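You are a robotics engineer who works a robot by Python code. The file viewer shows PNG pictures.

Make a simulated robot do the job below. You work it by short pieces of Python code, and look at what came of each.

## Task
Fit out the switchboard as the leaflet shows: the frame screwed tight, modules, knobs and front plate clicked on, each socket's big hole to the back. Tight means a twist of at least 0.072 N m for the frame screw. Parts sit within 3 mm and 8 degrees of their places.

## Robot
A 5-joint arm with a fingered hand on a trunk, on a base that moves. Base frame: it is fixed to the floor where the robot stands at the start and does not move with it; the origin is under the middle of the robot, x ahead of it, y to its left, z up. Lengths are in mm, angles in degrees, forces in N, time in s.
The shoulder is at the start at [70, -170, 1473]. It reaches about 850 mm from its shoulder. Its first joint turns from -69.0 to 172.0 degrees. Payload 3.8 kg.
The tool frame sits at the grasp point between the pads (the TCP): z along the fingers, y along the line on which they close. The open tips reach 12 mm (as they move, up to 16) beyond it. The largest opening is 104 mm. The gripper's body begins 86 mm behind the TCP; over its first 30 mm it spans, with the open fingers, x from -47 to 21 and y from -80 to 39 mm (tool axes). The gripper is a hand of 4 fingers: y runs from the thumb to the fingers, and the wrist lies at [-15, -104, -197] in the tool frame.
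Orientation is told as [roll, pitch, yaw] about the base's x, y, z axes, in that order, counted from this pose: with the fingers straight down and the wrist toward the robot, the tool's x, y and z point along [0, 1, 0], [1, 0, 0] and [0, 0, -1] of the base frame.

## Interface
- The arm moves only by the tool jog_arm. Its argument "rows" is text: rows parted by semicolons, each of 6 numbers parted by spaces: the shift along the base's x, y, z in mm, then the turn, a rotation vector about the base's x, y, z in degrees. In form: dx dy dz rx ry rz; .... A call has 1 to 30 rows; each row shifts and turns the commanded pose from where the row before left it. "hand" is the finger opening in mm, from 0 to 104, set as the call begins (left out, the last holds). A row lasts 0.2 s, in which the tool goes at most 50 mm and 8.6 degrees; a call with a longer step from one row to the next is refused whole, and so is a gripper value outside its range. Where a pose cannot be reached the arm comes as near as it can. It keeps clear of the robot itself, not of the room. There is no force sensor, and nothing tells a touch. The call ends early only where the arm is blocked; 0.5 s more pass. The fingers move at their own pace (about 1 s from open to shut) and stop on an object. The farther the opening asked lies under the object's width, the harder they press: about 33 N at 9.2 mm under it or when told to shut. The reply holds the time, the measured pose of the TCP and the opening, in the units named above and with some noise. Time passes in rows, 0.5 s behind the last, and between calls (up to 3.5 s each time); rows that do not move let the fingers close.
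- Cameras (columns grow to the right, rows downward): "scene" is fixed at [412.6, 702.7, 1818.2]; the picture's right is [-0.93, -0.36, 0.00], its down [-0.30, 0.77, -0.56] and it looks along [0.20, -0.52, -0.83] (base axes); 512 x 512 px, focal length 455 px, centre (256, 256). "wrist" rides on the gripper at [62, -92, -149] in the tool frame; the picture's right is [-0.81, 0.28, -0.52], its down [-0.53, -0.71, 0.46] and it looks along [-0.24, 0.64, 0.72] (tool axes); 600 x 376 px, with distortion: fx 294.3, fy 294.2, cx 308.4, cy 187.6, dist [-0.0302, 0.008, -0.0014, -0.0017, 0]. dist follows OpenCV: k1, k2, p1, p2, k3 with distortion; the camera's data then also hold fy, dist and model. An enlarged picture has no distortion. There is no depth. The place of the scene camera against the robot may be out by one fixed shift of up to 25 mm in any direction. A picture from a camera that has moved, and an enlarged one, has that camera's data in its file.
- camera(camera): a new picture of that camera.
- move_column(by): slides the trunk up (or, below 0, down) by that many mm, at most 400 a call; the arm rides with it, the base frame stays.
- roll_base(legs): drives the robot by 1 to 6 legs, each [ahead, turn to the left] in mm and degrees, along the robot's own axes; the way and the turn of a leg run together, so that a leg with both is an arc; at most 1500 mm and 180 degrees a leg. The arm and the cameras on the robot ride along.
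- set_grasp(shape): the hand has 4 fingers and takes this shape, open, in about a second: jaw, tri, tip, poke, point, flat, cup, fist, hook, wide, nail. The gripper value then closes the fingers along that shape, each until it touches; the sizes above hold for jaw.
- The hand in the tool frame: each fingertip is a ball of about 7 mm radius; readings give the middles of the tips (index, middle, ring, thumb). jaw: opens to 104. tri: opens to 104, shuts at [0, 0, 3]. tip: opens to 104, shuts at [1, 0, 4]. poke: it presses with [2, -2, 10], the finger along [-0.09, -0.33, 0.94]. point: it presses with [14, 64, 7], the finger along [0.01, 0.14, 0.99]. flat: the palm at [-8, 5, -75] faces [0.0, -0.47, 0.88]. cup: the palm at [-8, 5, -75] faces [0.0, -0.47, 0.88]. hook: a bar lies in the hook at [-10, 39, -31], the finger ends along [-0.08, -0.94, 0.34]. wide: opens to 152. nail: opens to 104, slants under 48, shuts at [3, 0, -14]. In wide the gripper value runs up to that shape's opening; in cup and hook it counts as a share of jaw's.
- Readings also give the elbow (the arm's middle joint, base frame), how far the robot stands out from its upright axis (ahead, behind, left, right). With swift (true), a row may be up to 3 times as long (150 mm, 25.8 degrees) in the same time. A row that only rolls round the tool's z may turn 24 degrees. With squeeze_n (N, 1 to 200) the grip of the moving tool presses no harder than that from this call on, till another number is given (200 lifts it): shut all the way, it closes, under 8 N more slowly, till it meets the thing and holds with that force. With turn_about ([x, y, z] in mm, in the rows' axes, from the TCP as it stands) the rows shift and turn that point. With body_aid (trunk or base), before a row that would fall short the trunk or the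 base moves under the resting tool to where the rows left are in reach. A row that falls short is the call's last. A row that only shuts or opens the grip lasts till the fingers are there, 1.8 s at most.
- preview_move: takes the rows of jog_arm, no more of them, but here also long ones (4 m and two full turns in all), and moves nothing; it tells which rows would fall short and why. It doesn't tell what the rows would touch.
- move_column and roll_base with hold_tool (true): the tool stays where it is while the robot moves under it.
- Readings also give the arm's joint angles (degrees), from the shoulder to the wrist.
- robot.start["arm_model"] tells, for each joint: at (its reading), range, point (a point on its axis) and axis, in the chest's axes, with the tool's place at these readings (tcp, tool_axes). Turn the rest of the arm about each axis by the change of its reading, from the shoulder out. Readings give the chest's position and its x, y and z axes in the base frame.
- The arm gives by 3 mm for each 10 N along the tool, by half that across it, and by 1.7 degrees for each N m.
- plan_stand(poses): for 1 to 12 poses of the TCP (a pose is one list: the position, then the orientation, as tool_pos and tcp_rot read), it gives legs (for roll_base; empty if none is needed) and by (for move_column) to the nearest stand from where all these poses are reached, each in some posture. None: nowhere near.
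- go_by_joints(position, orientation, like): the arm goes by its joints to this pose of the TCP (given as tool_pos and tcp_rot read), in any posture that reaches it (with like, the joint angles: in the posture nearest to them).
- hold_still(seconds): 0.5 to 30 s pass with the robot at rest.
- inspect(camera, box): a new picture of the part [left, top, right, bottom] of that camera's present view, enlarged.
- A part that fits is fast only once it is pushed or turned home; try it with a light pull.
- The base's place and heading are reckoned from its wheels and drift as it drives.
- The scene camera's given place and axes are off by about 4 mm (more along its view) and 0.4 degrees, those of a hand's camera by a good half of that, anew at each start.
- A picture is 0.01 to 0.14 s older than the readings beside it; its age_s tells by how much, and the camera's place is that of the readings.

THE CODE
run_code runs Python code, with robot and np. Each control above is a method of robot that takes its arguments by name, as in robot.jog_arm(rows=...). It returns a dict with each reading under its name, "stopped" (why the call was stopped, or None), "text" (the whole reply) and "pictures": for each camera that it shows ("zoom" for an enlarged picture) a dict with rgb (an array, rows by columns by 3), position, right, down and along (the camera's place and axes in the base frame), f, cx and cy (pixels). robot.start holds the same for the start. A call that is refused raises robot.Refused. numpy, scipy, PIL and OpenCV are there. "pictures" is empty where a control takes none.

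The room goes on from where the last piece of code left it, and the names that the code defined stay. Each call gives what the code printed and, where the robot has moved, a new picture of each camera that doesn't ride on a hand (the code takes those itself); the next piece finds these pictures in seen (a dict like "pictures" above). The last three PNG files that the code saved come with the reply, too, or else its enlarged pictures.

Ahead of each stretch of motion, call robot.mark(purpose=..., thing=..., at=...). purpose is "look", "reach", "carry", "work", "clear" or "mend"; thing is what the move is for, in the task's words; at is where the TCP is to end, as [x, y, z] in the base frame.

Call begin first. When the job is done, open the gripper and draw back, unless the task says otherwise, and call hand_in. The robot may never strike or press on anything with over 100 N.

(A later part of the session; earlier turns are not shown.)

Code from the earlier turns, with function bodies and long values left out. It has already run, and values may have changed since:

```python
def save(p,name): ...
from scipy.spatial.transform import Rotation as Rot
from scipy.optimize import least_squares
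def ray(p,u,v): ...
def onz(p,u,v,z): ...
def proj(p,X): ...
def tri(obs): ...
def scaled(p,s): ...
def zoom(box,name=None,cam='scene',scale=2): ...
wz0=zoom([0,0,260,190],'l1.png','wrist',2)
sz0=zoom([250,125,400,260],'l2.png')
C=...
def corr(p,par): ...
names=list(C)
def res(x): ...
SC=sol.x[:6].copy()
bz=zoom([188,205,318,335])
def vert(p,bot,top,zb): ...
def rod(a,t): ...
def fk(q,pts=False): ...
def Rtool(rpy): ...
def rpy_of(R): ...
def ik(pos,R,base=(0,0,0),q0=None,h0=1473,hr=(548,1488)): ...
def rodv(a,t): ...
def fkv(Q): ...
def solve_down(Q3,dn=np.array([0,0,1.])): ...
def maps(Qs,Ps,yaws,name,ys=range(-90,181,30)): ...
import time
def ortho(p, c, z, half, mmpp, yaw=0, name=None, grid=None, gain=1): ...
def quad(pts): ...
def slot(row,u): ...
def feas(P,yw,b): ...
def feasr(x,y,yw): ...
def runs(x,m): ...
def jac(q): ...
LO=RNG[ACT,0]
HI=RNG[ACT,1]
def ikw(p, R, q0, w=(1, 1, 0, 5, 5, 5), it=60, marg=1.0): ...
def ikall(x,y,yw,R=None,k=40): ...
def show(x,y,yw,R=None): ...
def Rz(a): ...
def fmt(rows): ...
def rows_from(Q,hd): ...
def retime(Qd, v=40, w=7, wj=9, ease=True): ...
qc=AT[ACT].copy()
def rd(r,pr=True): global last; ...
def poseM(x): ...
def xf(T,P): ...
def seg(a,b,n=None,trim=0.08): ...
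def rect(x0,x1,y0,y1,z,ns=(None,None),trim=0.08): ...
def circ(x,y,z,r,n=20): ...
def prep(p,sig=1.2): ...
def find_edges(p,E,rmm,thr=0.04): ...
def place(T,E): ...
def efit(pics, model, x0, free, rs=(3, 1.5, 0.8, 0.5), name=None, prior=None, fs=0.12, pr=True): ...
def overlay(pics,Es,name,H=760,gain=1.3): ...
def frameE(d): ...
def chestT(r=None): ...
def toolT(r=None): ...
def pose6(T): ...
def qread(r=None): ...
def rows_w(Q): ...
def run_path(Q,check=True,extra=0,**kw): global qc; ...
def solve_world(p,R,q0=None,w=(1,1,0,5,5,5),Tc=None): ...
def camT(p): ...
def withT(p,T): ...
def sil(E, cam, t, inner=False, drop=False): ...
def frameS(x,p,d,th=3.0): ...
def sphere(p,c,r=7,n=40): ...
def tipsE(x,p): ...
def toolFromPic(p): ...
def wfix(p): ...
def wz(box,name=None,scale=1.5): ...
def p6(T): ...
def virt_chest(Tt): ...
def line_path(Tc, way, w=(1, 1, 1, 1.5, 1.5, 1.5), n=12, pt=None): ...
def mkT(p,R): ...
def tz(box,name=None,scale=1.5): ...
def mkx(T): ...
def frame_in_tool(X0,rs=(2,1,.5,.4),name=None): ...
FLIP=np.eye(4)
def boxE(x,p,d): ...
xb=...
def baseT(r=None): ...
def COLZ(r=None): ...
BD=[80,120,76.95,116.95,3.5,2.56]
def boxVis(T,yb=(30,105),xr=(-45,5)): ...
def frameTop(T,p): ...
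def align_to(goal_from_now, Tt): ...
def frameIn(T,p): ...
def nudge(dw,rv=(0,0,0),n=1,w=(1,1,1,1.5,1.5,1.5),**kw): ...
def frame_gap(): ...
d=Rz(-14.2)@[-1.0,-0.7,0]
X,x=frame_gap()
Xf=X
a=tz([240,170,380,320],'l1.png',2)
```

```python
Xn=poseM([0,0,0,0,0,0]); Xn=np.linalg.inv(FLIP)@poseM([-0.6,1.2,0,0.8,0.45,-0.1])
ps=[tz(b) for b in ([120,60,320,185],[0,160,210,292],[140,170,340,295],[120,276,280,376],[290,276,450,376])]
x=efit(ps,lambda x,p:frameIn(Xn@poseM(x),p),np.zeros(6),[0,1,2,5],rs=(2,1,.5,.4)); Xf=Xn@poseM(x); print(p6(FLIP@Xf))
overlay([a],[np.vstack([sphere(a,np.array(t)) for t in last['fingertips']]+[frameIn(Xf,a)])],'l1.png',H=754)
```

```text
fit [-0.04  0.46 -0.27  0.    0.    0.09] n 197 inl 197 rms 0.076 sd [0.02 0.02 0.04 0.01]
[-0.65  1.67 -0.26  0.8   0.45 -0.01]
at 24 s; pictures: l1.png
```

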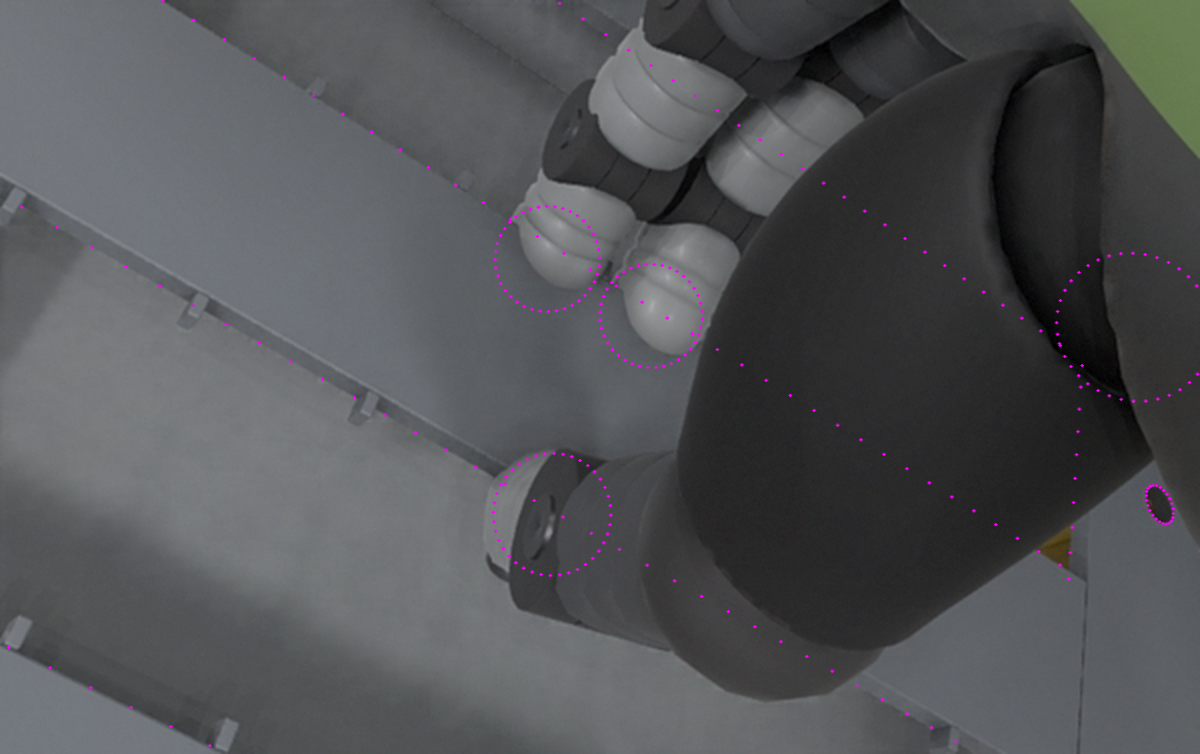

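```python
robot.mark(purpose='clear',thing='frame',at=[642,120,940])
r=rd(robot.jog_arm(rows='0 0 0 0 0 0',hand=52)); print(r['fingertips'])
def frame_gap(X):
    ps=[tz(b) for b in ([120,60,320,185],[0,160,210,292],[140,170,340,295],[0,250,200,376],[290,276,450,376])]
    x=efit(ps,lambda x,p:frameIn(X@poseM(x),p),np.zeros(6),[0,1,2,5],rs=(2,1,.5,.4),pr=True); X=X@poseM(x)
    E=np.vstack([seg((80,30,0),(80,118,0),30),seg((-70,120,0),(78,120,0),40),seg((-60,-120,0),(10,-120,0),20)])
    x=efit(ps,lambda x,p:place(X@poseM(x),E),[0,0,0,0,0,0],[0,1,2,5],rs=(1.5,.7,.5,.4))
    overlay([ps[0],ps[3]],[np.vstack([place(X@poseM(x),E),frameIn(X,ps[0])])]*2,'l1.png',H=560)
    return X,x
Xf,x=frame_gap(Xf); print('box in frame',x,p6(FLIP@Xf))
```

```text
t 25.7 tcp [642.7, 120.2, 853.5] [-0.8, -0.4, -14.3] gap 52.0 q [ -9.8  37.8  90.1 -82.4  94.7] base [69.3, -81.8, 74.9] chest [67.8, -79.2, 1390.8]  
[[8.0, 32.7, 4.2], [-8.5, 32.9, 4.5], [-24.9, -6.9, -56.6], [-0.1, -33.8, 2.7]]
fit [ 0.18 -0.1   2.08  0.    0.   -0.03] n 184 inl 183 rms 0.081 sd [0.03 0.02 0.04 0.01]
fit [ 1.27 -0.88 -0.79  0.    0.    0.09] n 74 inl 74 rms 0.020 sd [0.07 0.02 0.04 0.03]
box in frame [ 1.27 -0.88 -0.79  0.    0.    0.09] [-0.45  1.54  1.81  0.8   0.45 -0.04]
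at 26 s; pictures: scene, l1.png
```

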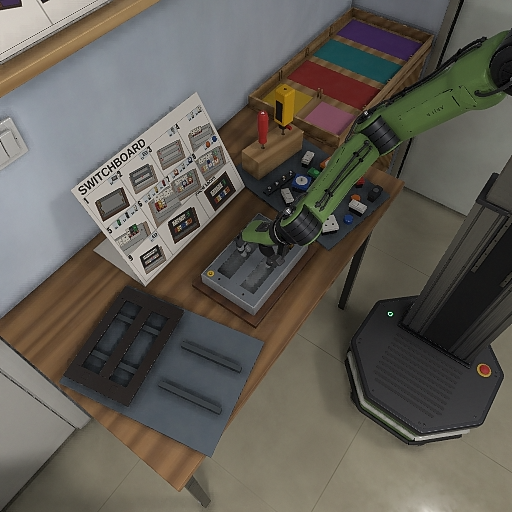

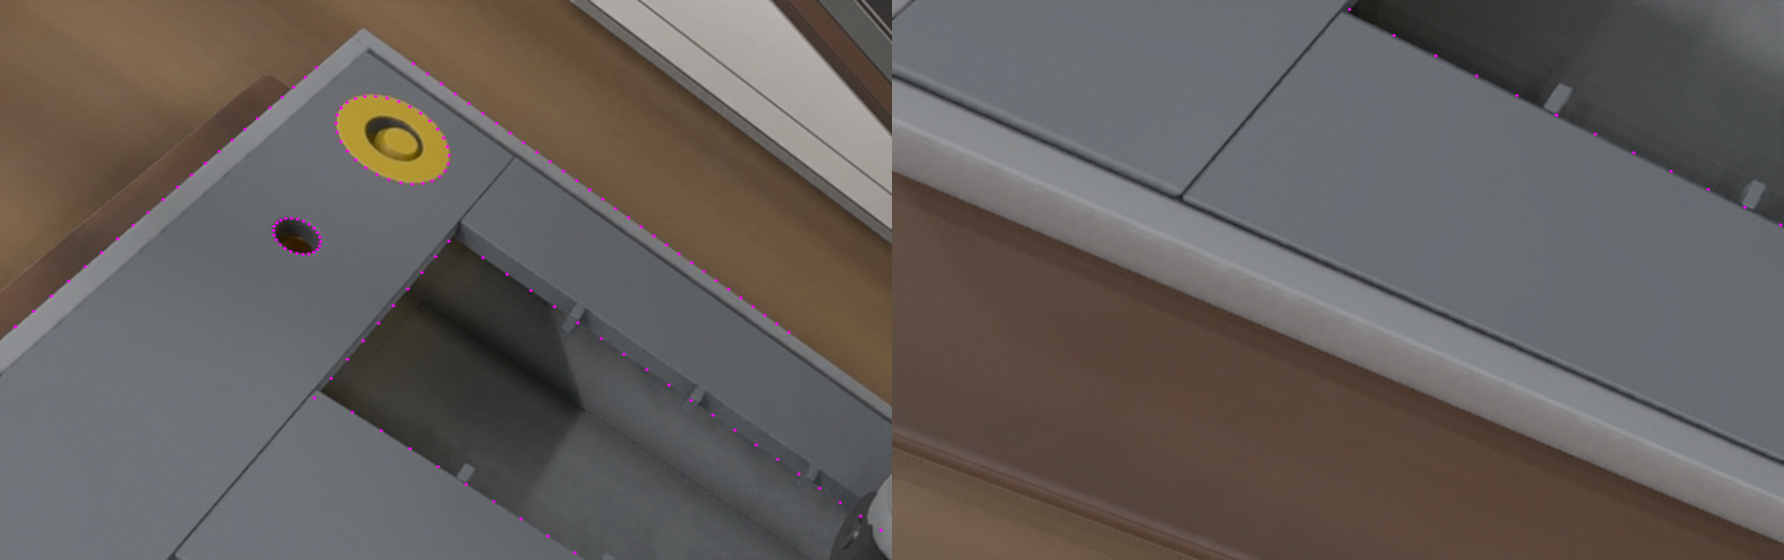

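```python
wz0c=wfix(wz0)
def res2(x):
    s=corr(sz0,x[:6]); w=corr(wz0c,x[6:12]); out=[];P={}
    for k in names:
        a,b=C[k]; X,_=tri([(w,*a),(s,*b)]); P[k]=X
        out+=list((proj(w,X)-a)/1.5)+list((proj(s,X)-b)/1.5)
    for g in (['sAbig','sAs1','sAs2','sBbig'],['yel','grn','blk'],['red','wA','wB','wC'],['osh','bsh'],['s1','s2','s3','s4'],['hY','hR','blkc']):
        z=np.array([P[k][2] for k in g]); out+=list((z-z.mean())/0.5)
    out+=list((x[:3]-SC[:3]-[0,0,0.5])/[10,10,.7])+list((x[3:6]-SC[3:6])/[.1,.1,.3])+list(x[6:9]/.7)+list(x[9:12]/.1)
    res2.P=P; return np.array(out)
sol=least_squares(res2,np.r_[SC,np.zeros(6)]); print(sol.x,sol.cost); res2(sol.x); SC2=sol.x[:6]
for k,v in res2.P.items(): print(k,v)
xb2=efit([corr(bz,SC2)],lambda x,p:boxE(x,p,BD),xb[:6]+np.r_[(SC2-SC)[:3],0,0,0],[0,1,2,5],rs=(3,2,1.2,.8,.5)); Bs2=poseM(xb2)
PB={k:xf(np.linalg.inv(Bs2),v) for k,v in res2.P.items()}   # places in the box's frame
print({k:v.round(1).tolist() for k,v in PB.items()})
```

```text
[  1.91   6.28 -18.18   0.02   0.03   0.14   0.01   0.01  -0.01  -0.01  -0.01  -0.  ] 5.113188699284475
sAbig [ 530.16 -178.61  840.63]
sAs1 [ 523.45 -157.46  840.61]
sAs2 [ 542.05 -160.09  840.72]
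sBbig [513.38 -78.84 840.67]
yel [ 509.11 -220.58  842.83]
grn [ 591.17 -232.26  843.41]
blk [ 413.41 -227.83  843.23]
red [ 472.02 -264.58  843.53]
wA [ 447.19 -157.36  843.56]
wB [ 566.31 -115.22  843.74]
wC [ 633.6  -289.25  843.39]
osh [ 561.11 -282.34  849.17]
bsh [ 620.67 -187.15  849.73]
s1 [ 700.41 -139.26  827.56]
s2 [ 688.58 -166.16  827.76]
s3 [ 676.03 -193.59  827.38]
s4 [ 663.78 -221.24  827.49]
mat [ 370.38 -254.6   808.  ]
hY [ 721.58 -310.3   880.69]
hR [ 757.1  -233.52  880.05]
blkc [ 668.98 -343.48  880.61]
fit [643.27 114.42 853.57   0.     0.   -14.89] n 386 inl 384 rms 0.075 sd [0.03 0.06 0.1  0.01]
{'sAbig': [-34.0, -312.3, -12.9], 'sAs1': [-46.0, -293.5, -13.0], 'sAs2': [-27.3, -291.3, -12.9], 'sBbig': [-75.9, -220.1, -12.9], 'yel': [-43.6, -358.2, -10.7], 'grn': [38.7, -348.4, -10.2], 'blk': [-134.2, -389.8, -10.3], 'red': [-68.1, -410.3, -10.0], 'wA': [-119.7, -313.0, -10.0], 'wB': [-15.4, -241.7, -9.8], 'wC': [94.4, -392.6, -10.2], 'osh': [22.5, -404.6, -4.4], 'bsh': [55.6, -297.3, -3.8], 's1': [120.4, -230.5, -26.0], 's2': [115.9, -259.5, -25.8], 's3': [110.8, -289.3, -26.2], 's4': [106.0, -319.1, -26.1], 'mat': [-168.9, -426.7, -45.6], 'hY': [184.8, -390.4, 27.1], 'hR': [199.4, -307.0, 26.5], 'blkc': [142.5, -435.9, 27.0]}
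at 26 s; pictures: none, as the robot has not moved
```

```python
Bw=poseM([643.2,120.6,853.3,0,0,-14.15])
def torobot(P): return xf(np.linalg.inv(chestT()),P)
for k,P in [('s1',PB['s1']),('s4',PB['s4']),('h BR',[36,-104,0]),('h FR',[-36,-104,0]),('h BL',[36,104,0]),('h FL',[-36,104,0]),('drv',PB['hY'])]:
    p=torobot(xf(Bw,P)); print('==',k,p[:2])
    for yw in (-100,-75,-50,-30,-10,15,40):
        show(round(p[0]),round(p[1]),yw)
```

```text
== s1 [ 115.23 -627.66]
(115, -628, -100) [-13.  36.  32. -28. 106.] z -698 dz/d(x,y,rx,ry,yaw) [  0.1   0.4 -12.4  -0.2   1.4] elbow [  39. -371.  425.]
(115, -628, -75) [-46.  53.  72. -29. 113.] z -597 dz/d(x,y,rx,ry,yaw) [ -12.8   12.2 -177.4 -134.8   52.2] elbow [ -57. -439.  433.]
(115, -628, -75) [-51.  56.  77. -31. 119.] z -580 dz/d(x,y,rx,ry,yaw) [ 12.7  -9.8 138.6 127.8 -55.3] elbow [ -56. -452.  438.]
(115, -628, -50) [-31.  44.  44.   4.  79.] z -652 dz/d(x,y,rx,ry,yaw) [ 0.8 -1.7 15.6  8.   2.8] elbow [ -32. -404.  427.]
(115, -628, -30) [-42.  51.  52.  16.  74.] z -603 dz/d(x,y,rx,ry,yaw) [ 0.5 -0.9  6.4  4.1  2.2] elbow [ -51. -434.  427.]
(115, -628, -10) [-50.  58.  53.  30.  66.] z -559 dz/d(x,y,rx,ry,yaw) [ 0.3 -0.8  4.2  2.   2.2] elbow [ -47. -458.  422.]
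(115, -628, 15) [-58.  67.  51.  49.  55.] z -502 dz/d(x,y,rx,ry,yaw) [ 0.2 -0.9  4.1  0.7  2.3] elbow [ -24. -483.  408.]
== s4 [  26.35 -614.92]
(26, -615, -100) [-35.  40.  54. -31. 120.] z -669 dz/d(x,y,rx,ry,yaw) [ -0.6   1.2 -21.6  -6.    6.2] elbow [ -57. -386.  440.]
(26, -615, -50) [-21.  37.  11.  29.  70.] z -682 dz/d(x,y,rx,ry,yaw) [-0.2 -0.8  1.6 -2.2  1.4] elbow [   2. -374.  419.]
(26, -615, -30) [-37.  43.  31.  32.  65.] z -637 dz/d(x,y,rx,ry,yaw) [-0.  -1.   5.6  0.7  2.7] elbow [ -56. -400.  421.]
(26, -615, -10) [-48.  50.  40.  42.  58.] z -583 dz/d(x,y,rx,ry,yaw) [-0.  -0.9  4.9  0.7  2.7] elbow [ -73. -430.  417.]
(26, -615, 15) [-59.  60.  44.  57.  47.] z -518 dz/d(x,y,rx,ry,yaw) [-0.1 -0.9  4.6  0.1  2.4] elbow [ -62. -462.  405.]
== h BR [ 240.18 -541.  ]
(240, -541, -100) [-18.  37.  74. -66. 108.] z -625 dz/d(x,y,rx,ry,yaw) [  0.3   0.8 -13.1   0.4   1.2] elbow [  16. -372.  358.]
(240, -541, -75) [-28.  43.  83. -52.  97.] z -604 dz/d(x,y,rx,ry,yaw) [ -0.3   1.  -16.   -5.7   0.6] elbow [ -23. -400.  371.]
(240, -541, -50) [-31.  43.  76. -28.  79.] z -622 dz/d(x,y,rx,ry,yaw) [ -4.    4.6 -69.5 -46.5  -8.7] elbow [ -31. -403.  396.]
(240, -541, -50) [ 6. 29.  6. 11. 53.] z -737 dz/d(x,y,rx,ry,yaw) [ 0.1 -0.2 -3.7 -1.5 -1.1] elbow [ 132. -333.  445.]
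(240, -541, -50) [-49.  63.  96. -37. 102.] z -535 dz/d(x,y,rx,ry,yaw) [ 3.5 -1.  18.  29.4 -6.1] elbow [ -27. -471.  411.]
(240, -541, -30) [-46.  59.  86. -17.  82.] z -559 dz/d(x,y,rx,ry,yaw) [ 1.3 -0.5  6.1  9.8  0.7] elbow [ -35. -460.  417.]
(240, -541, -10) [-51.  65.  83.   1.  73.] z -541 dz/d(x,y,rx,ry,yaw) [ 0.7 -0.3  2.4  3.9  1.1] elbow [ -20. -478.  429.]
(240, -541, 15) [-56.  75.  78.  21.  63.] z -509 dz/d(x,y,rx,ry,yaw) [ 0.5 -0.3  2.1  1.6  1.4] elbow [  12. -497.  436.]
(240, -541, 40) [-62.  85.  73.  40.  51.] z -473 dz/d(x,y,rx,ry,yaw) [ 0.5 -0.5  2.9  0.8  1.4] elbow [  57. -507.  434.]
== h FR [ 238.88 -469.01]
(239, -469, -100) [-26.  38. 101. -86. 114.] z -559 dz/d(x,y,rx,ry,yaw) [  0.3   1.1 -12.9  -0.2   1.4] elbow [ -21. -377.  306.]
(239, -469, -75) [-38.  47. 109. -71. 105.] z -532 dz/d(x,y,rx,ry,yaw) [ -0.3   1.  -12.5  -5.5   1.1] elbow [ -48. -419.  334.]
(239, -469, -30) [-33.  38.  79. -18.  59.] z -642 dz/d(x,y,rx,ry,yaw) [ 3.8 -3.5 52.7 39.6 19.7] elbow [ -51. -378.  401.]
(239, -469, -10) [-50.  58.  94. -11.  66.] z -555 dz/d(x,y,rx,ry,yaw) [ 0.9 -0.1  3.   6.2  1.5] elbow [ -47. -458.  418.]
(239, -469, 15) [-57.  71.  92.   8.  59.] z -524 dz/d(x,y,rx,ry,yaw) [ 0.6 -0.1  1.3  2.1  1.2] elbow [  -7. -490.  440.]
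(239, -469, 40) [-63.  83.  88.  25.  48.] z -496 dz/d(x,y,rx,ry,yaw) [ 0.4 -0.2  1.9  0.9  1.1] elbow [  46. -506.  451.]
== h BL [ 448.14 -537.25]
(448, -537, -100) [ 16.  39.  80. -98.  88.] z -428 dz/d(x,y,rx,ry,yaw) [  2.3   1.1 -19.5  11.   -4.5] elbow [ 171. -381.  182.]
(448, -537, -75) [  8.  36.  70. -67.  73.] z -531 dz/d(x,y,rx,ry,yaw) [  1.    0.9 -15.8   2.3  -4.2] elbow [ 139. -367.  262.]
(448, -537, -10) [-55. 108.  87.  -4. 116.] z -387 dz/d(x,y,rx,ry,yaw) [ 0.7 -0.2  1.1 -1.8  1. ] elbow [ 172. -493.  422.]
(448, -537, 15) [-51. 106.  78.  21.  94.] z -357 dz/d(x,y,rx,ry,yaw) [ 1.  -0.4  2.9 -0.2  1.6] elbow [ 162. -495.  394.]
(448, -537, 40) [-36. 134.  13. 109. 105.] z 114 dz/d(x,y,rx,ry,yaw) [-1.   1.4 -4.  -4.5 -3.3] elbow [ 233. -413.   59.]
(448, -537, 40) [-51. 111.  67.  47.  79.] z -306 dz/d(x,y,rx,ry,yaw) [ 1.4 -0.8  5.8  1.   2.6] elbow [ 182. -487.  360.]
== h FL [ 446.84 -465.26]
(447, -465, -75) [  5.  36.  96. -90.  75.] z -448 dz/d(x,y,rx,ry,yaw) [  1.2   1.5 -17.9   2.8  -4.8] elbow [ 121. -367.  176.]
(447, -465, -50) [  1.  30.  72. -50.  56.] z -585 dz/d(x,y,rx,ry,yaw) [  0.4   1.5 -20.2  -2.9  -7.6] elbow [ 105. -338.  292.]
(447, -465, -10) [-56. 111. 101. -17. 120.] z -391 dz/d(x,y,rx,ry,yaw) [ 0.6  0.1  0.4 -2.7  0.7] elbow [ 189. -485.  437.]
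(447, -465, 15) [-51. 107.  93.   6.  96.] z -374 dz/d(x,y,rx,ry,yaw) [ 0.9 -0.   1.6 -0.7  0.9] elbow [ 168. -493.  416.]
(447, -465, 40) [-27. 143.  20. 110. 116.] z 196 dz/d(x,y,rx,ry,yaw) [-0.9  0.8 -3.3 -3.4 -2.9] elbow [ 218. -375.   31.]
(447, -465, 40) [-51. 111.  83.  31.  79.] z -343 dz/d(x,y,rx,ry,yaw) [ 1.2 -0.3  3.7  0.5  1.6] elbow [ 183. -486.  398.]
== drv [ -43.45 -694.92]
(-43, -695, -75) [-31.  44.  18.  15.  99.] z -624 dz/d(x,y,rx,ry,yaw) [-0.2 -1.2  5.  -0.5  1. ] elbow [ -31. -405.  400.]
(-43, -695, -50) [-35.  47.  13.  38.  83.] z -580 dz/d(x,y,rx,ry,yaw) [-0.5 -1.2  3.3 -2.7  2.2] elbow [ -39. -418.  375.]
(-43, -695, -30) [-42.  51.  14.  54.  74.] z -528 dz/d(x,y,rx,ry,yaw) [-0.6 -1.4  4.6 -3.4  2.9] elbow [ -51. -435.  353.]
(-43, -695, -10) [-50.  57.  12.  71.  65.] z -463 dz/d(x,y,rx,ry,yaw) [-0.8 -1.9  6.7 -4.4  3.6] elbow [ -51. -454.  321.]
(-43, -695, 15) [-58.  65.   4.  96.  53.] z -352 dz/d(x,y,rx,ry,yaw) [-1.9 -4.7 16.6 -9.7  6. ] elbow [ -35. -478.  253.]
at 26 s; pictures: none, as the robot has not moved
```

```python
from scipy.interpolate import PchipInterpolator
def ik_vert(p,q0,dn=np.array([0,0,1.]),pt=np.zeros(3),wv=5.,dirw=np.array([0,0,-1.])):
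    # put tool point pt at p (chest frame) with tool vector dn along dirw; yaw free
    def f(q):
        T=fk(q); return np.r_[xf(T,pt)-p, wv*np.degrees(T[:3,:3]@dn-dirw), 1e-3*(q-q0)]
    s=least_squares(f,np.clip(q0,LO+1.1,HI-1.1),bounds=(LO+1,HI-1)); return s.x,s.fun[:6]
def ik_prior(p,qp,q0,lam=0.15,pt=np.zeros(3),wt=0.,dn=np.array([0,0,1.])):
    def f(q):
        T=fk(q); return np.r_[xf(T,pt)-p, lam*(q-qp), wt*np.degrees(T[:3,:3]@dn-[0,0,-1.])]
    return least_squares(f,np.clip(q0,LO+1.1,HI-1.1),bounds=(LO+1,HI-1)).x
def bez(P,t):
    P=np.array(P,float)
    while len(P)>1: P=P[:-1]*(1-t)+P[1:]*t
    return P[0]
def arc_path(qa,qb,up0=40,up1=0,n=60,wt=0.0,zmid=None):
    # TCP leaves straight up, arcs over and (if up1) comes straight down; joints as near the joint-linear path as that allows
    A=fk(qa)[:3,3]; B_=fk(qb)[:3,3]; U=np.array([0,0,1.])
    ctrl=[A,A+U*up0,A+U*up0*1.3,B_+U*up1*1.3,B_+U*up1,B_]
    if zmid is not None:
        ctrl[2][2]=max(ctrl[2][2],zmid); ctrl[3][2]=max(ctrl[3][2],zmid)
    Q=[np.array(qa,float)]
    for t in np.linspace(0,1,n+1)[1:]:
        u=bez([0,0,0.05,0.95,1,1],t); Q.append(ik_prior(bez(ctrl,t),qa+(qb-qa)*u,Q[-1],wt=wt*np.sin(np.pi*t)))
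    Q[-1]=np.array(qb,float); return np.array(Q)
def report(Q,Tc=None,every=1):
    Tc=chestT() if Tc is None else Tc
    for q in list(Q[::every])+([Q[-1]] if (len(Q)-1)%every else []):
        T=Tc@fk(q); print(q.round(0),'box',xf(np.linalg.inv(Bw),T[:3,3]).round(0),rpy_of(T[:3,:3]).round(0))
def resync():
    global qc
    qc=qread().copy()
Tc=virt_chest(toolT()); Ti=np.linalg.inv(Tc)
print(p6(Tc),p6(chestT()))
P=xf(Bw,PB['s1']+[0,0,38])
qh,e=ik_vert(xf(np.linalg.inv(chestT()),P),np.array([-55,65,52,40,60.])); print(qh,e)
Qp=retime(arc_path(qc,qh,up0=55,up1=12)); report(Qp)
print(robot.preview_move(rows=fmt(rows_w(Qp)))['text'])
```

```text
[  68.62  -87.04 1387.11   -0.02   -0.49   75.12] [  67.8   -79.2  1390.8     0.01   -0.     74.82]
[-54.62  63.85  51.91  41.52  59.75] [ 0. -0. -0. -0.  0. -0.]
[ -9.  38.  90. -83.  94.] box [-2. -0.  1.] [ -1.  -0. -15.]
[-11.  39.  94. -86.  94.] box [-1. -1. 20.] [ -2.  -2. -13.]
[-15.  43.  99. -85.  91.] box [  4. -10.  37.] [-3. -4. -6.]
[-20.  46. 102. -81.  89.] box [  9. -21.  43.] [-5. -6.  0.]
[-24.  49. 104. -77.  87.] box [ 15. -32.  46.] [-8. -7.  7.]
[-28.  52. 105. -73.  85.] box [ 21. -42.  47.] [-10.  -7.  14.]
[-33.  55. 105. -69.  84.] box [ 27. -53.  48.] [-13.  -6.  21.]
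[-37.  59. 106. -65.  82.] box [ 32. -64.  48.] [-16.  -5.  27.]
[-41.  62. 106. -61.  80.] box [ 38. -75.  47.] [-20.  -4.  33.]
[-44.  65. 105. -58.  78.] box [ 44. -86.  47.] [-23.  -2.  39.]
[-48.  68. 105. -55.  75.] box [ 50. -98.  46.] [-26.   1.  45.]
[-52.  71. 104. -51.  73.] box [  57. -110.   44.] [-28.   4.  50.]
[-55.  74. 103. -48.  71.] box [  63. -122.   42.] [-31.   8.  55.]
[-59.  77. 102. -46.  68.] box [  70. -135.   40.] [-33.  12.  60.]
[-63.  79. 101. -43.  65.] box [  78. -150.   38.] [-34.  17.  65.]
[-65.  79.  99. -41.  61.] box [  89. -171.   34.] [-37.  21.  68.]
[-65.  76.  96. -39.  54.] box [ 108. -205.   26.] [-39.  25.  69.]
[-65.  73.  91. -32.  50.] box [ 121. -230.   13.] [-38.  27.  71.]
[-64.  72.  86. -24.  51.] box [ 125. -227.    4.] [-32.  24.  73.]
[-63.  71.  81. -15.  52.] box [ 128. -224.   -3.] [-28.  21.  75.]
[-61.  70.  77.  -6.  53.] box [ 131. -222.   -7.] [-23.  18.  76.]
[-60.  69.  72.   3.  54.] box [ 132. -221.   -9.] [-18.  15.  77.]
[-59.  67.  67.  12.  56.] box [ 131. -221.   -8.] [-14.  11.  78.]
[-58.  66.  63.  21.  57.] box [ 130. -222.   -5.] [-10.   8.  79.]
[-56.  65.  58.  30.  58.] box [ 126. -225.    1.] [-5.  4. 79.]
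[-55.  64.  53.  39.  59.] box [ 122. -229.    9.] [-1.  1. 80.]
[-55.  64.  52.  42.  60.] box [ 120. -230.   12.] [ 0. -0. 80.]
every row is in reach
fingertips at the last pose, as now bent (base frame): [[701.0, -99.0, 860.0], [719.0, -103.0, 860.0], [728.0, -145.0, 920.0], [699.0, -167.0, 861.0]]
at 26 s; pictures: scene
```

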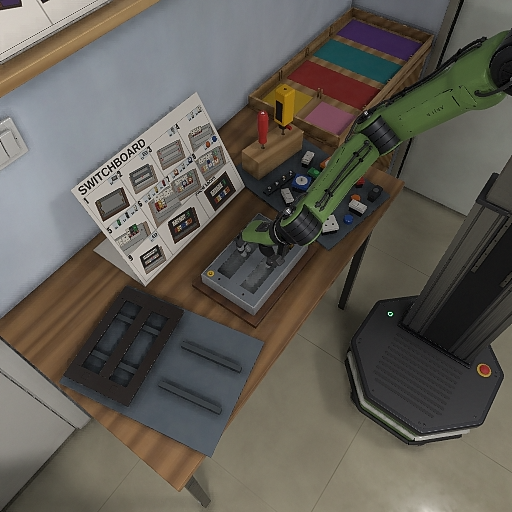

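```python
def cmd_pose(n=10):
    acc=[]
    for i in range(n):
        d=(i+0.5)/n-0.5
        r=robot.preview_move(rows='%f %f %f 0 0 0'%(d,d,d)); acc.append(np.array(r['fingertips at the last pose, as now bent (base frame)'])-d)
    Wp=np.mean(acc,0); Lp=np.array(last['fingertips']); a=Lp-Lp.mean(0); b_=Wp-Wp.mean(0)
    R,rs=Rot.align_vectors(b_,a); R=R.as_matrix(); return mkT(Wp.mean(0)-R@Lp.mean(0),R),rs
t0=time.time(); Tcmd,rs=cmd_pose(); print(time.time()-t0,rs,pose6(Tcmd),'mine',pose6(chestT()@fk(qc)),'read',pose6(toolT()),'joints',pose6(chestT()@fk(qread())))
Tc=chestT(); Tc[2,3]+=90
qh,e=ik_vert(xf(np.linalg.inv(chestT()),xf(Bw,PB['s1']+[0,0,3])),np.array([-55,65,52,40,60.])); print(qh,e)
report(retime(np.linspace(qc,qh,60)),Tc,2)
```

```text
1.3849127292633057 1.211401559050949 [642.17 119.84 853.06  -0.68  -0.85 -14.26] mine [641.46 120.66 853.94  -1.29  -0.36 -14.6 ] read [642.7 120.2 853.5  -0.8  -0.4 -14.3] joints [640.9  120.64 853.73  -0.84  -0.39 -14.2 ]
[-49.58  58.23  52.82  29.85  66.37] [-0.  0.  0.  0. -0. -0.]
[ -9.  38.  90. -83.  94.] box [-2. -0. 91.] [ -1.  -0. -15.]
[-14.  40.  85. -70.  91.] box [ 25. -18.  67.] [-1. -2. -6.]
[-20.  43.  80. -52.  87.] box [ 57. -47.  44.] [-2. -3.  6.]
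[-27.  47.  74. -35.  82.] box [ 82. -81.  30.] [-2. -3. 18.]
[-33.  50.  68. -17.  78.] box [ 101. -119.   26.] [-3. -3. 31.]
[-39.  53.  62.   1.  74.] box [ 114. -160.   33.] [-3. -2. 44.]
[-45.  56.  57.  18.  69.] box [ 120. -203.   50.] [-2. -1. 56.]
[-50.  58.  53.  30.  66.] box [ 120. -230.   67.] [ 0.  0. 64.]
at 26 s; pictures: scene
```

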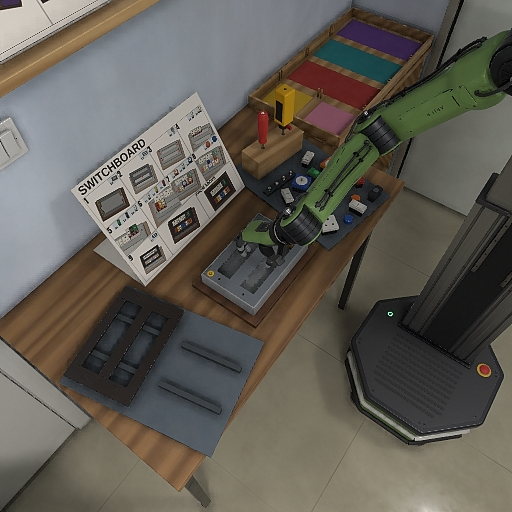

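```python
def col(by):
    r=rd(robot.move_column(by=round(float(by),2))); return r
def col_to(h): return col(h-COLZ())
print(COLZ())
col_to(1482)
S1=xf(Bw,PB['s1']); robot.mark(purpose='reach',thing='first frame screw',at=S1.round().tolist())
resync()
Tc=chestT(); Tc[2,3]=1405
qh,e=ik_vert(xf(np.linalg.inv(Tc),S1+[0,0,32]),np.array([-52,60,52,35,63.])); print(qh,e)
Qp=retime(np.linspace(qc,qh,60)); run_path(Qp,hand=24); print(last['fingertips'])
wa=robot.camera(camera='wrist')['pictures']['wrist']; save(scaled(wa,2),'l1.png')
za=[wz(b) for b in ([150,220,350,346],[250,220,450,346],[200,270,370,376])]
```

```text
1389.0
t 27.3 tcp [641.4, 119.8, 945.1] [-1.1, -0.4, -14.9] gap 52.0 q [ -9.4  37.7  90.1 -83.3  94.7] base [69.3, -81.8, 74.9] chest [69.6, -79.5, 1482.1]  
[-51.98  60.67  52.81  35.02  63.19] [-0. -0. -0.  0. -0. -0.]
t 30.6 tcp [703.8, -133.8, 936.5] [0.2, -0.1, 71.8] gap 22.9 q [-52.   60.7  52.7  35.2  63.1] base [69.3, -81.8, 74.9] chest [69.3, -79.9, 1482.2]  
   cmd [ 703.43 -132.6   936.62    0.02   -0.01   71.65] dq [-0.02  0.03 -0.11  0.18 -0.09]
[[9.2, 18.6, 4.3], [-9.7, 19.3, 3.5], [-24.9, -6.9, -55.6], [-0.2, -19.8, 2.9]]
at 31 s; pictures: scene, l1.png
```

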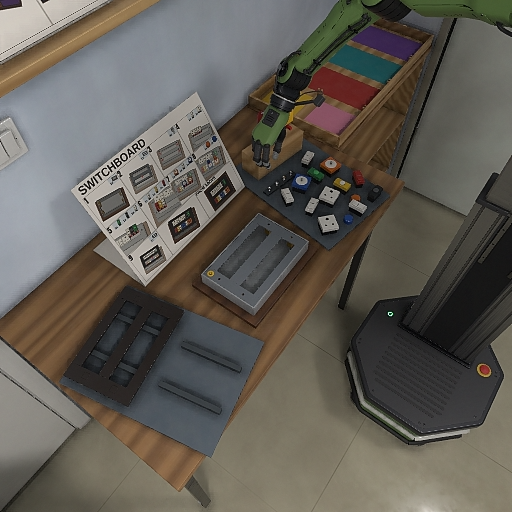

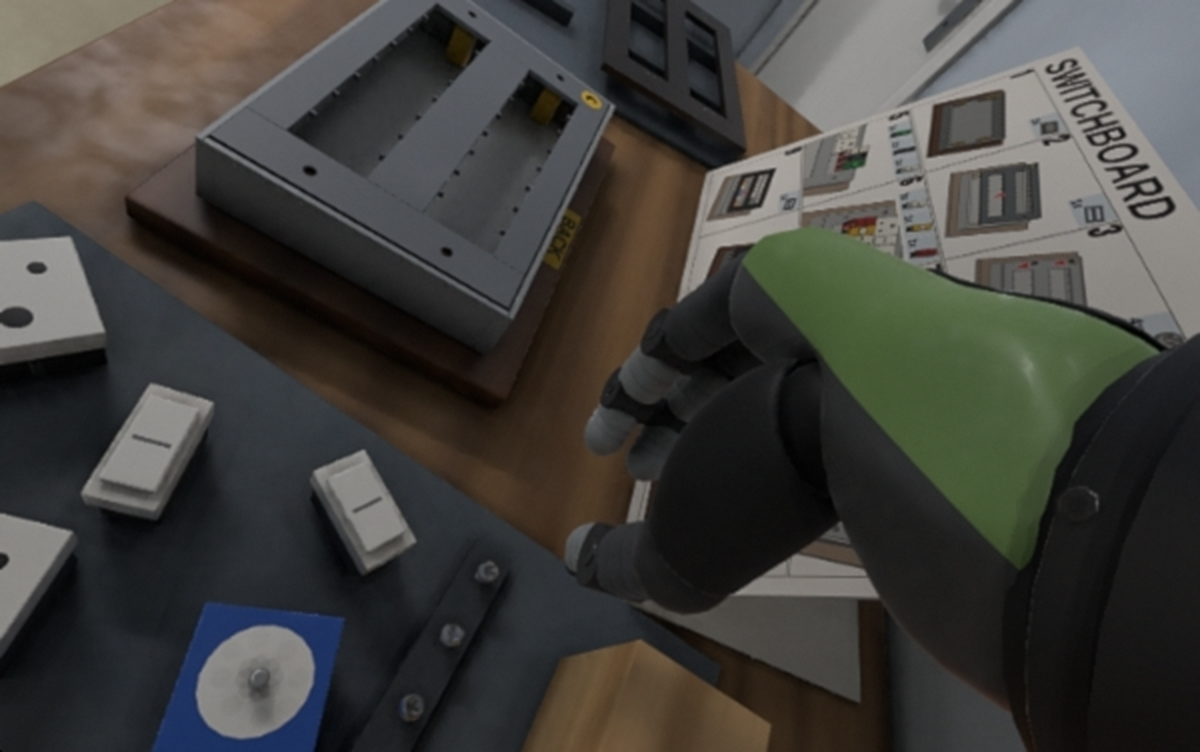

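```python
ra=last
A_box=[wz(b) for b in ([90,0,320,145],[150,70,320,180])]; A_mod=[wz(b) for b in ([0,110,190,230],[30,180,220,300],[0,250,200,376])]; A_scr=wz([170,260,290,376])
Tt=toolFromPic(wa)
def fullbox(T,p):
    E=np.vstack([seg((80,-115,0),(80,115,0),40),seg((-75,120,0),(75,120,0),30),seg((-80,-115,0),(-80,115,0),40)])
    return np.vstack([place(T,E)])
xa=efit(A_box,lambda x,p:frameIn(Bw@poseM(x),p),[-.7,.8,.7,0,0,0],[0,1,2,5],rs=(4,3,2,1,.5,.4),name='l2.png')
xa=efit(A_box,lambda x,p:frameIn(Bw@poseM(x),p),xa,range(6),rs=(1,.5,.4))
col_to(1405)
wb=robot.camera(camera='wrist')['pictures']['wrist']; save(scaled(wb,2),'l1.png')
B_scr=wz([215,225,335,345],'l3.png',2)
```

```text
fit [-2.04  0.06  0.85  0.    0.    0.02] n 344 inl 292 rms 0.105 sd [0.02 0.07 0.06 0.01]
fit [-2.04  0.18  0.75  0.03  0.07  0.  ] n 330 inl 280 rms 0.097 sd [0.02 0.1  0.08 0.02 0.04 0.01]
t 32.1 tcp [701.3, -132.8, 859.8] [0.0, 0.0, 71.6] gap 22.9 q [-51.9  60.6  52.8  35.   63.1] base [69.3, -81.8, 74.9] chest [68.1, -80.3, 1405.3]
at 32 s; pictures: scene, l1.png, l3.png
```

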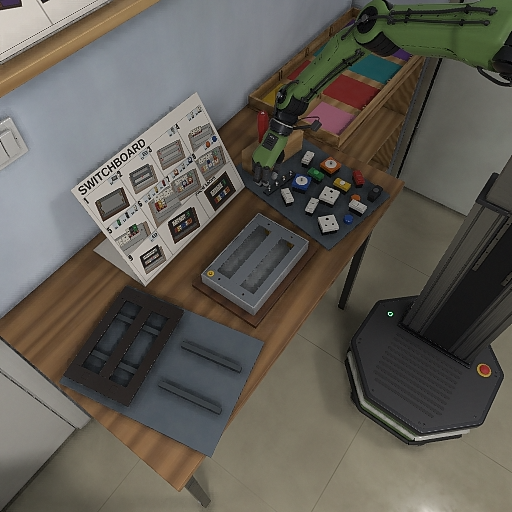

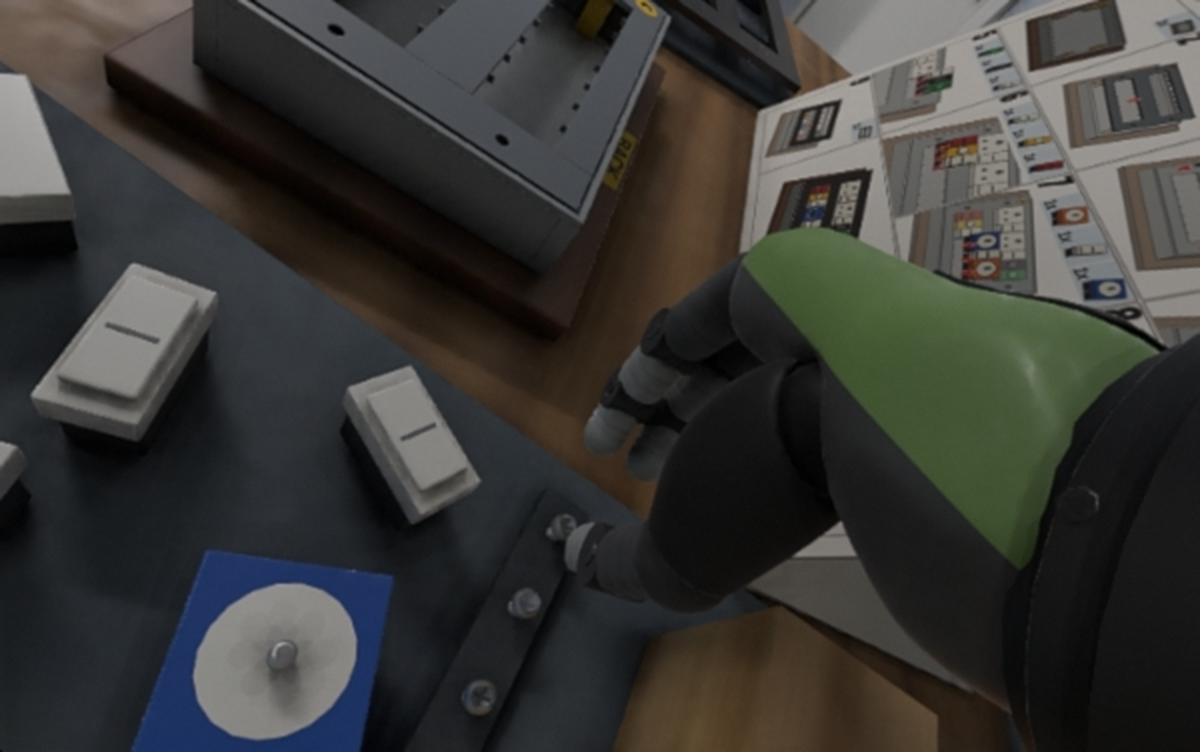

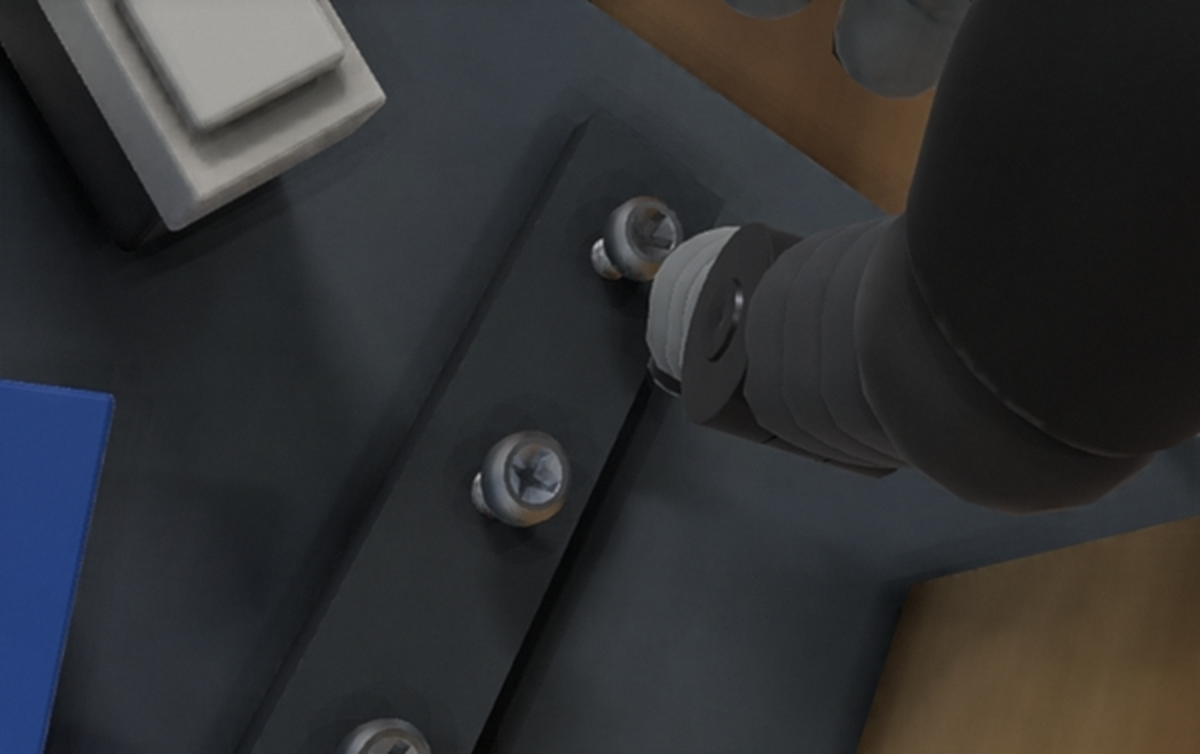

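```python
B1=wz([240,250,320,320],'l1.png',2); B3=wz([205,325,285,376],None,2)
Sz=zoom([260,165,300,200],'l2.png',scale=2); print(B1['f'],Sz['f'])
save(A_scr,'l3.png')
```

```text
3119.4 11648.8
at 32 s; pictures: l1.png, l2.png, l3.png
```

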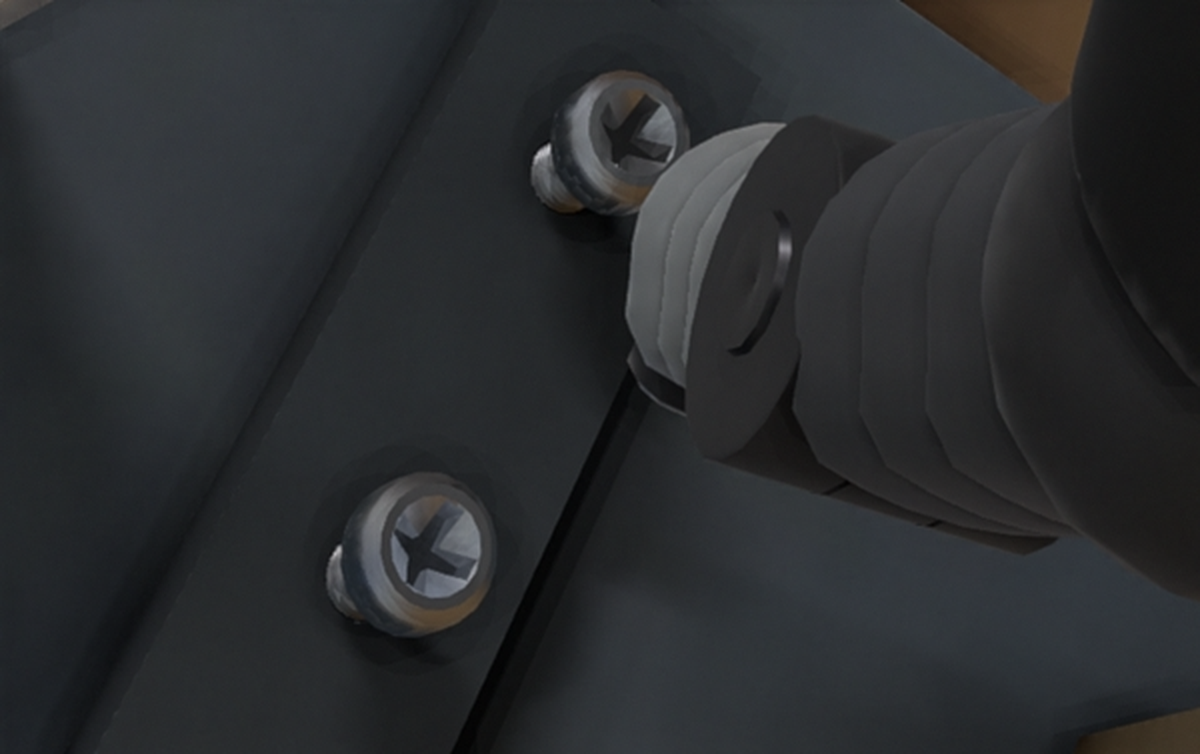

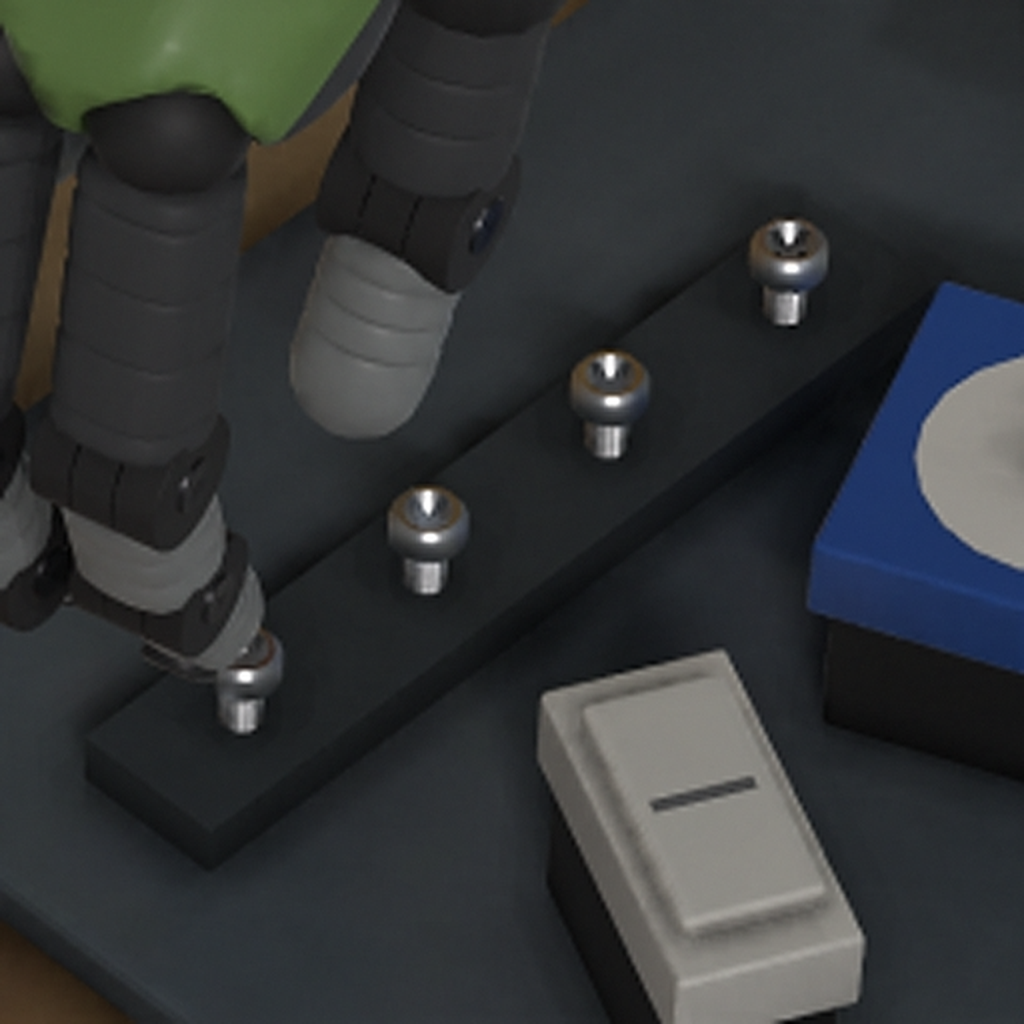

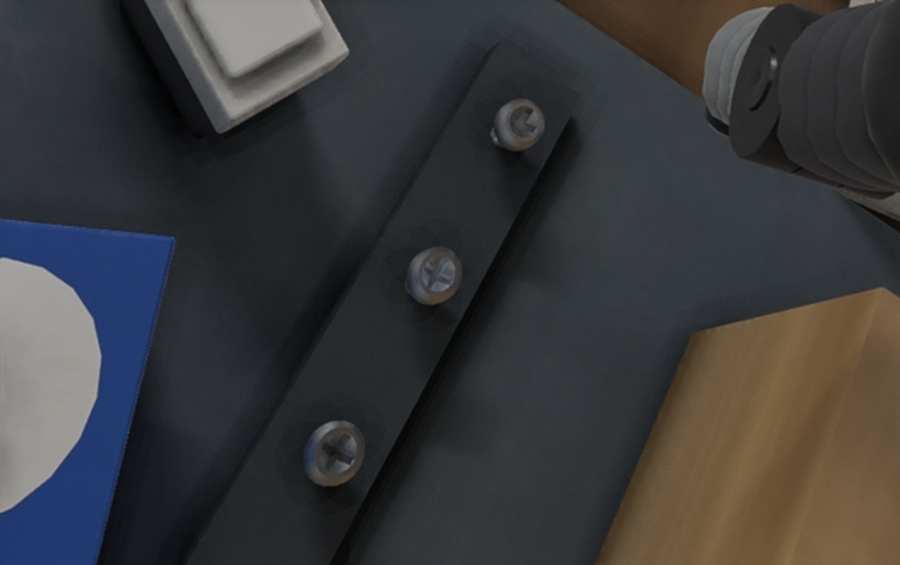

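```python
def rcyl(p,c,R,h,rho,n=36,ax=np.array([0,0,1.])):
    # outline of a rounded cylinder with centre c
    c=np.array(c,float); d=c-p['position']; d/=np.linalg.norm(d); a=np.cross(d,ax); a/=np.linalg.norm(a); b_=np.cross(d,a); t=(np.arange(n)+.5)[:,None]*2*np.pi/n
    N=np.cos(t)*a+np.sin(t)*b_; nz=(N@ax)[:,None]; Nh=N-nz*ax; Nh/=np.linalg.norm(Nh,axis=1)[:,None]
    return np.c_[c+(R-rho)*Nh+np.sign(nz)*(h/2-rho)*ax+rho*N,-np.sin(t)*a+np.cos(t)*b_]
Sc=corr(Sz,SC2); P0=[xf(Bs2,PB['s%d'%i]) for i in (1,2,3,4)]
xs3=efit([Sc],lambda x,p:np.vstack([rcyl(p,[x[2*i],x[2*i+1],825.2],x[6],x[7],x[8]) for i in range(3)]),np.r_[P0[1][:2],P0[2][:2],P0[3][:2],4.5,4.6,1.5],range(9),rs=(2,1,.6,.4),name='l1.png',prior=lambda y:np.array([(y[8]-1.5)*.5]))
HD=xs3[6:9]
Tb=toolFromPic(wb)
def pk(p,u,v,z): return onz(p,u,v,z)
B1s=[B1,B3]; c0=[pk(B1,622,143,825),pk(B1,418,555,825)]
xx=efit([B1],lambda x,p:np.vstack([rcyl(p,[x[2*i],x[2*i+1],x[4]],*HD) for i in range(2)]),np.r_[c0[0][:2],c0[1][:2],825],range(4),rs=(1,.6,.4),name='l2.png')
c0=[pk(A_scr,518,124,825),pk(A_scr,434,276,825),pk(A_scr,335,453,825)]
xy=efit([A_scr],lambda x,p:np.vstack([rcyl(p,[x[2*i],x[2*i+1],x[6]],*HD) for i in range(3)]),np.r_[c0[0][:2],c0[1][:2],c0[2][:2],825],range(6),rs=(1,.6,.4))
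print(pose6(toolFromPic(wa)),pose6(Tb),S1)
B_box=[wz(b) for b in ([90,0,250,100],[190,0,350,120])]
xbb=efit(B_box,lambda x,p:frameIn(Bw@poseM(x),p),[-2,.1,.8,0,0,0],[0,1,2,5],rs=(3,2,1,.5,.4))
```

```text
fit [ 688.29 -167.28  675.96 -194.53  663.51 -221.79    4.59    4.4     1.4 ] n 70 inl 70 rms 0.054 sd [0.04 0.06 0.04 0.06 0.04 0.08 0.04 0.38 0.29]
fit [ 702.97 -135.82  690.96 -163.13  825.  ] n 64 inl 63 rms 0.051 sd [0.05 0.04 0.03 0.03]
fit [ 702.41 -134.93  690.44 -162.21  678.52 -189.53  825.  ] n 92 inl 90 rms 0.067 sd [0.05 0.04 0.04 0.03 0.04 0.03]
[ 703.11 -133.1   934.85    0.13   -0.12   71.87] [ 703.23 -133.79  859.24    0.01   -0.1    71.58] [ 703.6  -132.32  827.28]
fit [-1.03 -0.31  0.98  0.    0.   -0.11] n 162 inl 156 rms 0.059 sd [0.02 0.1  0.07 0.02]
at 32 s; pictures: l1.png, l2.png
```

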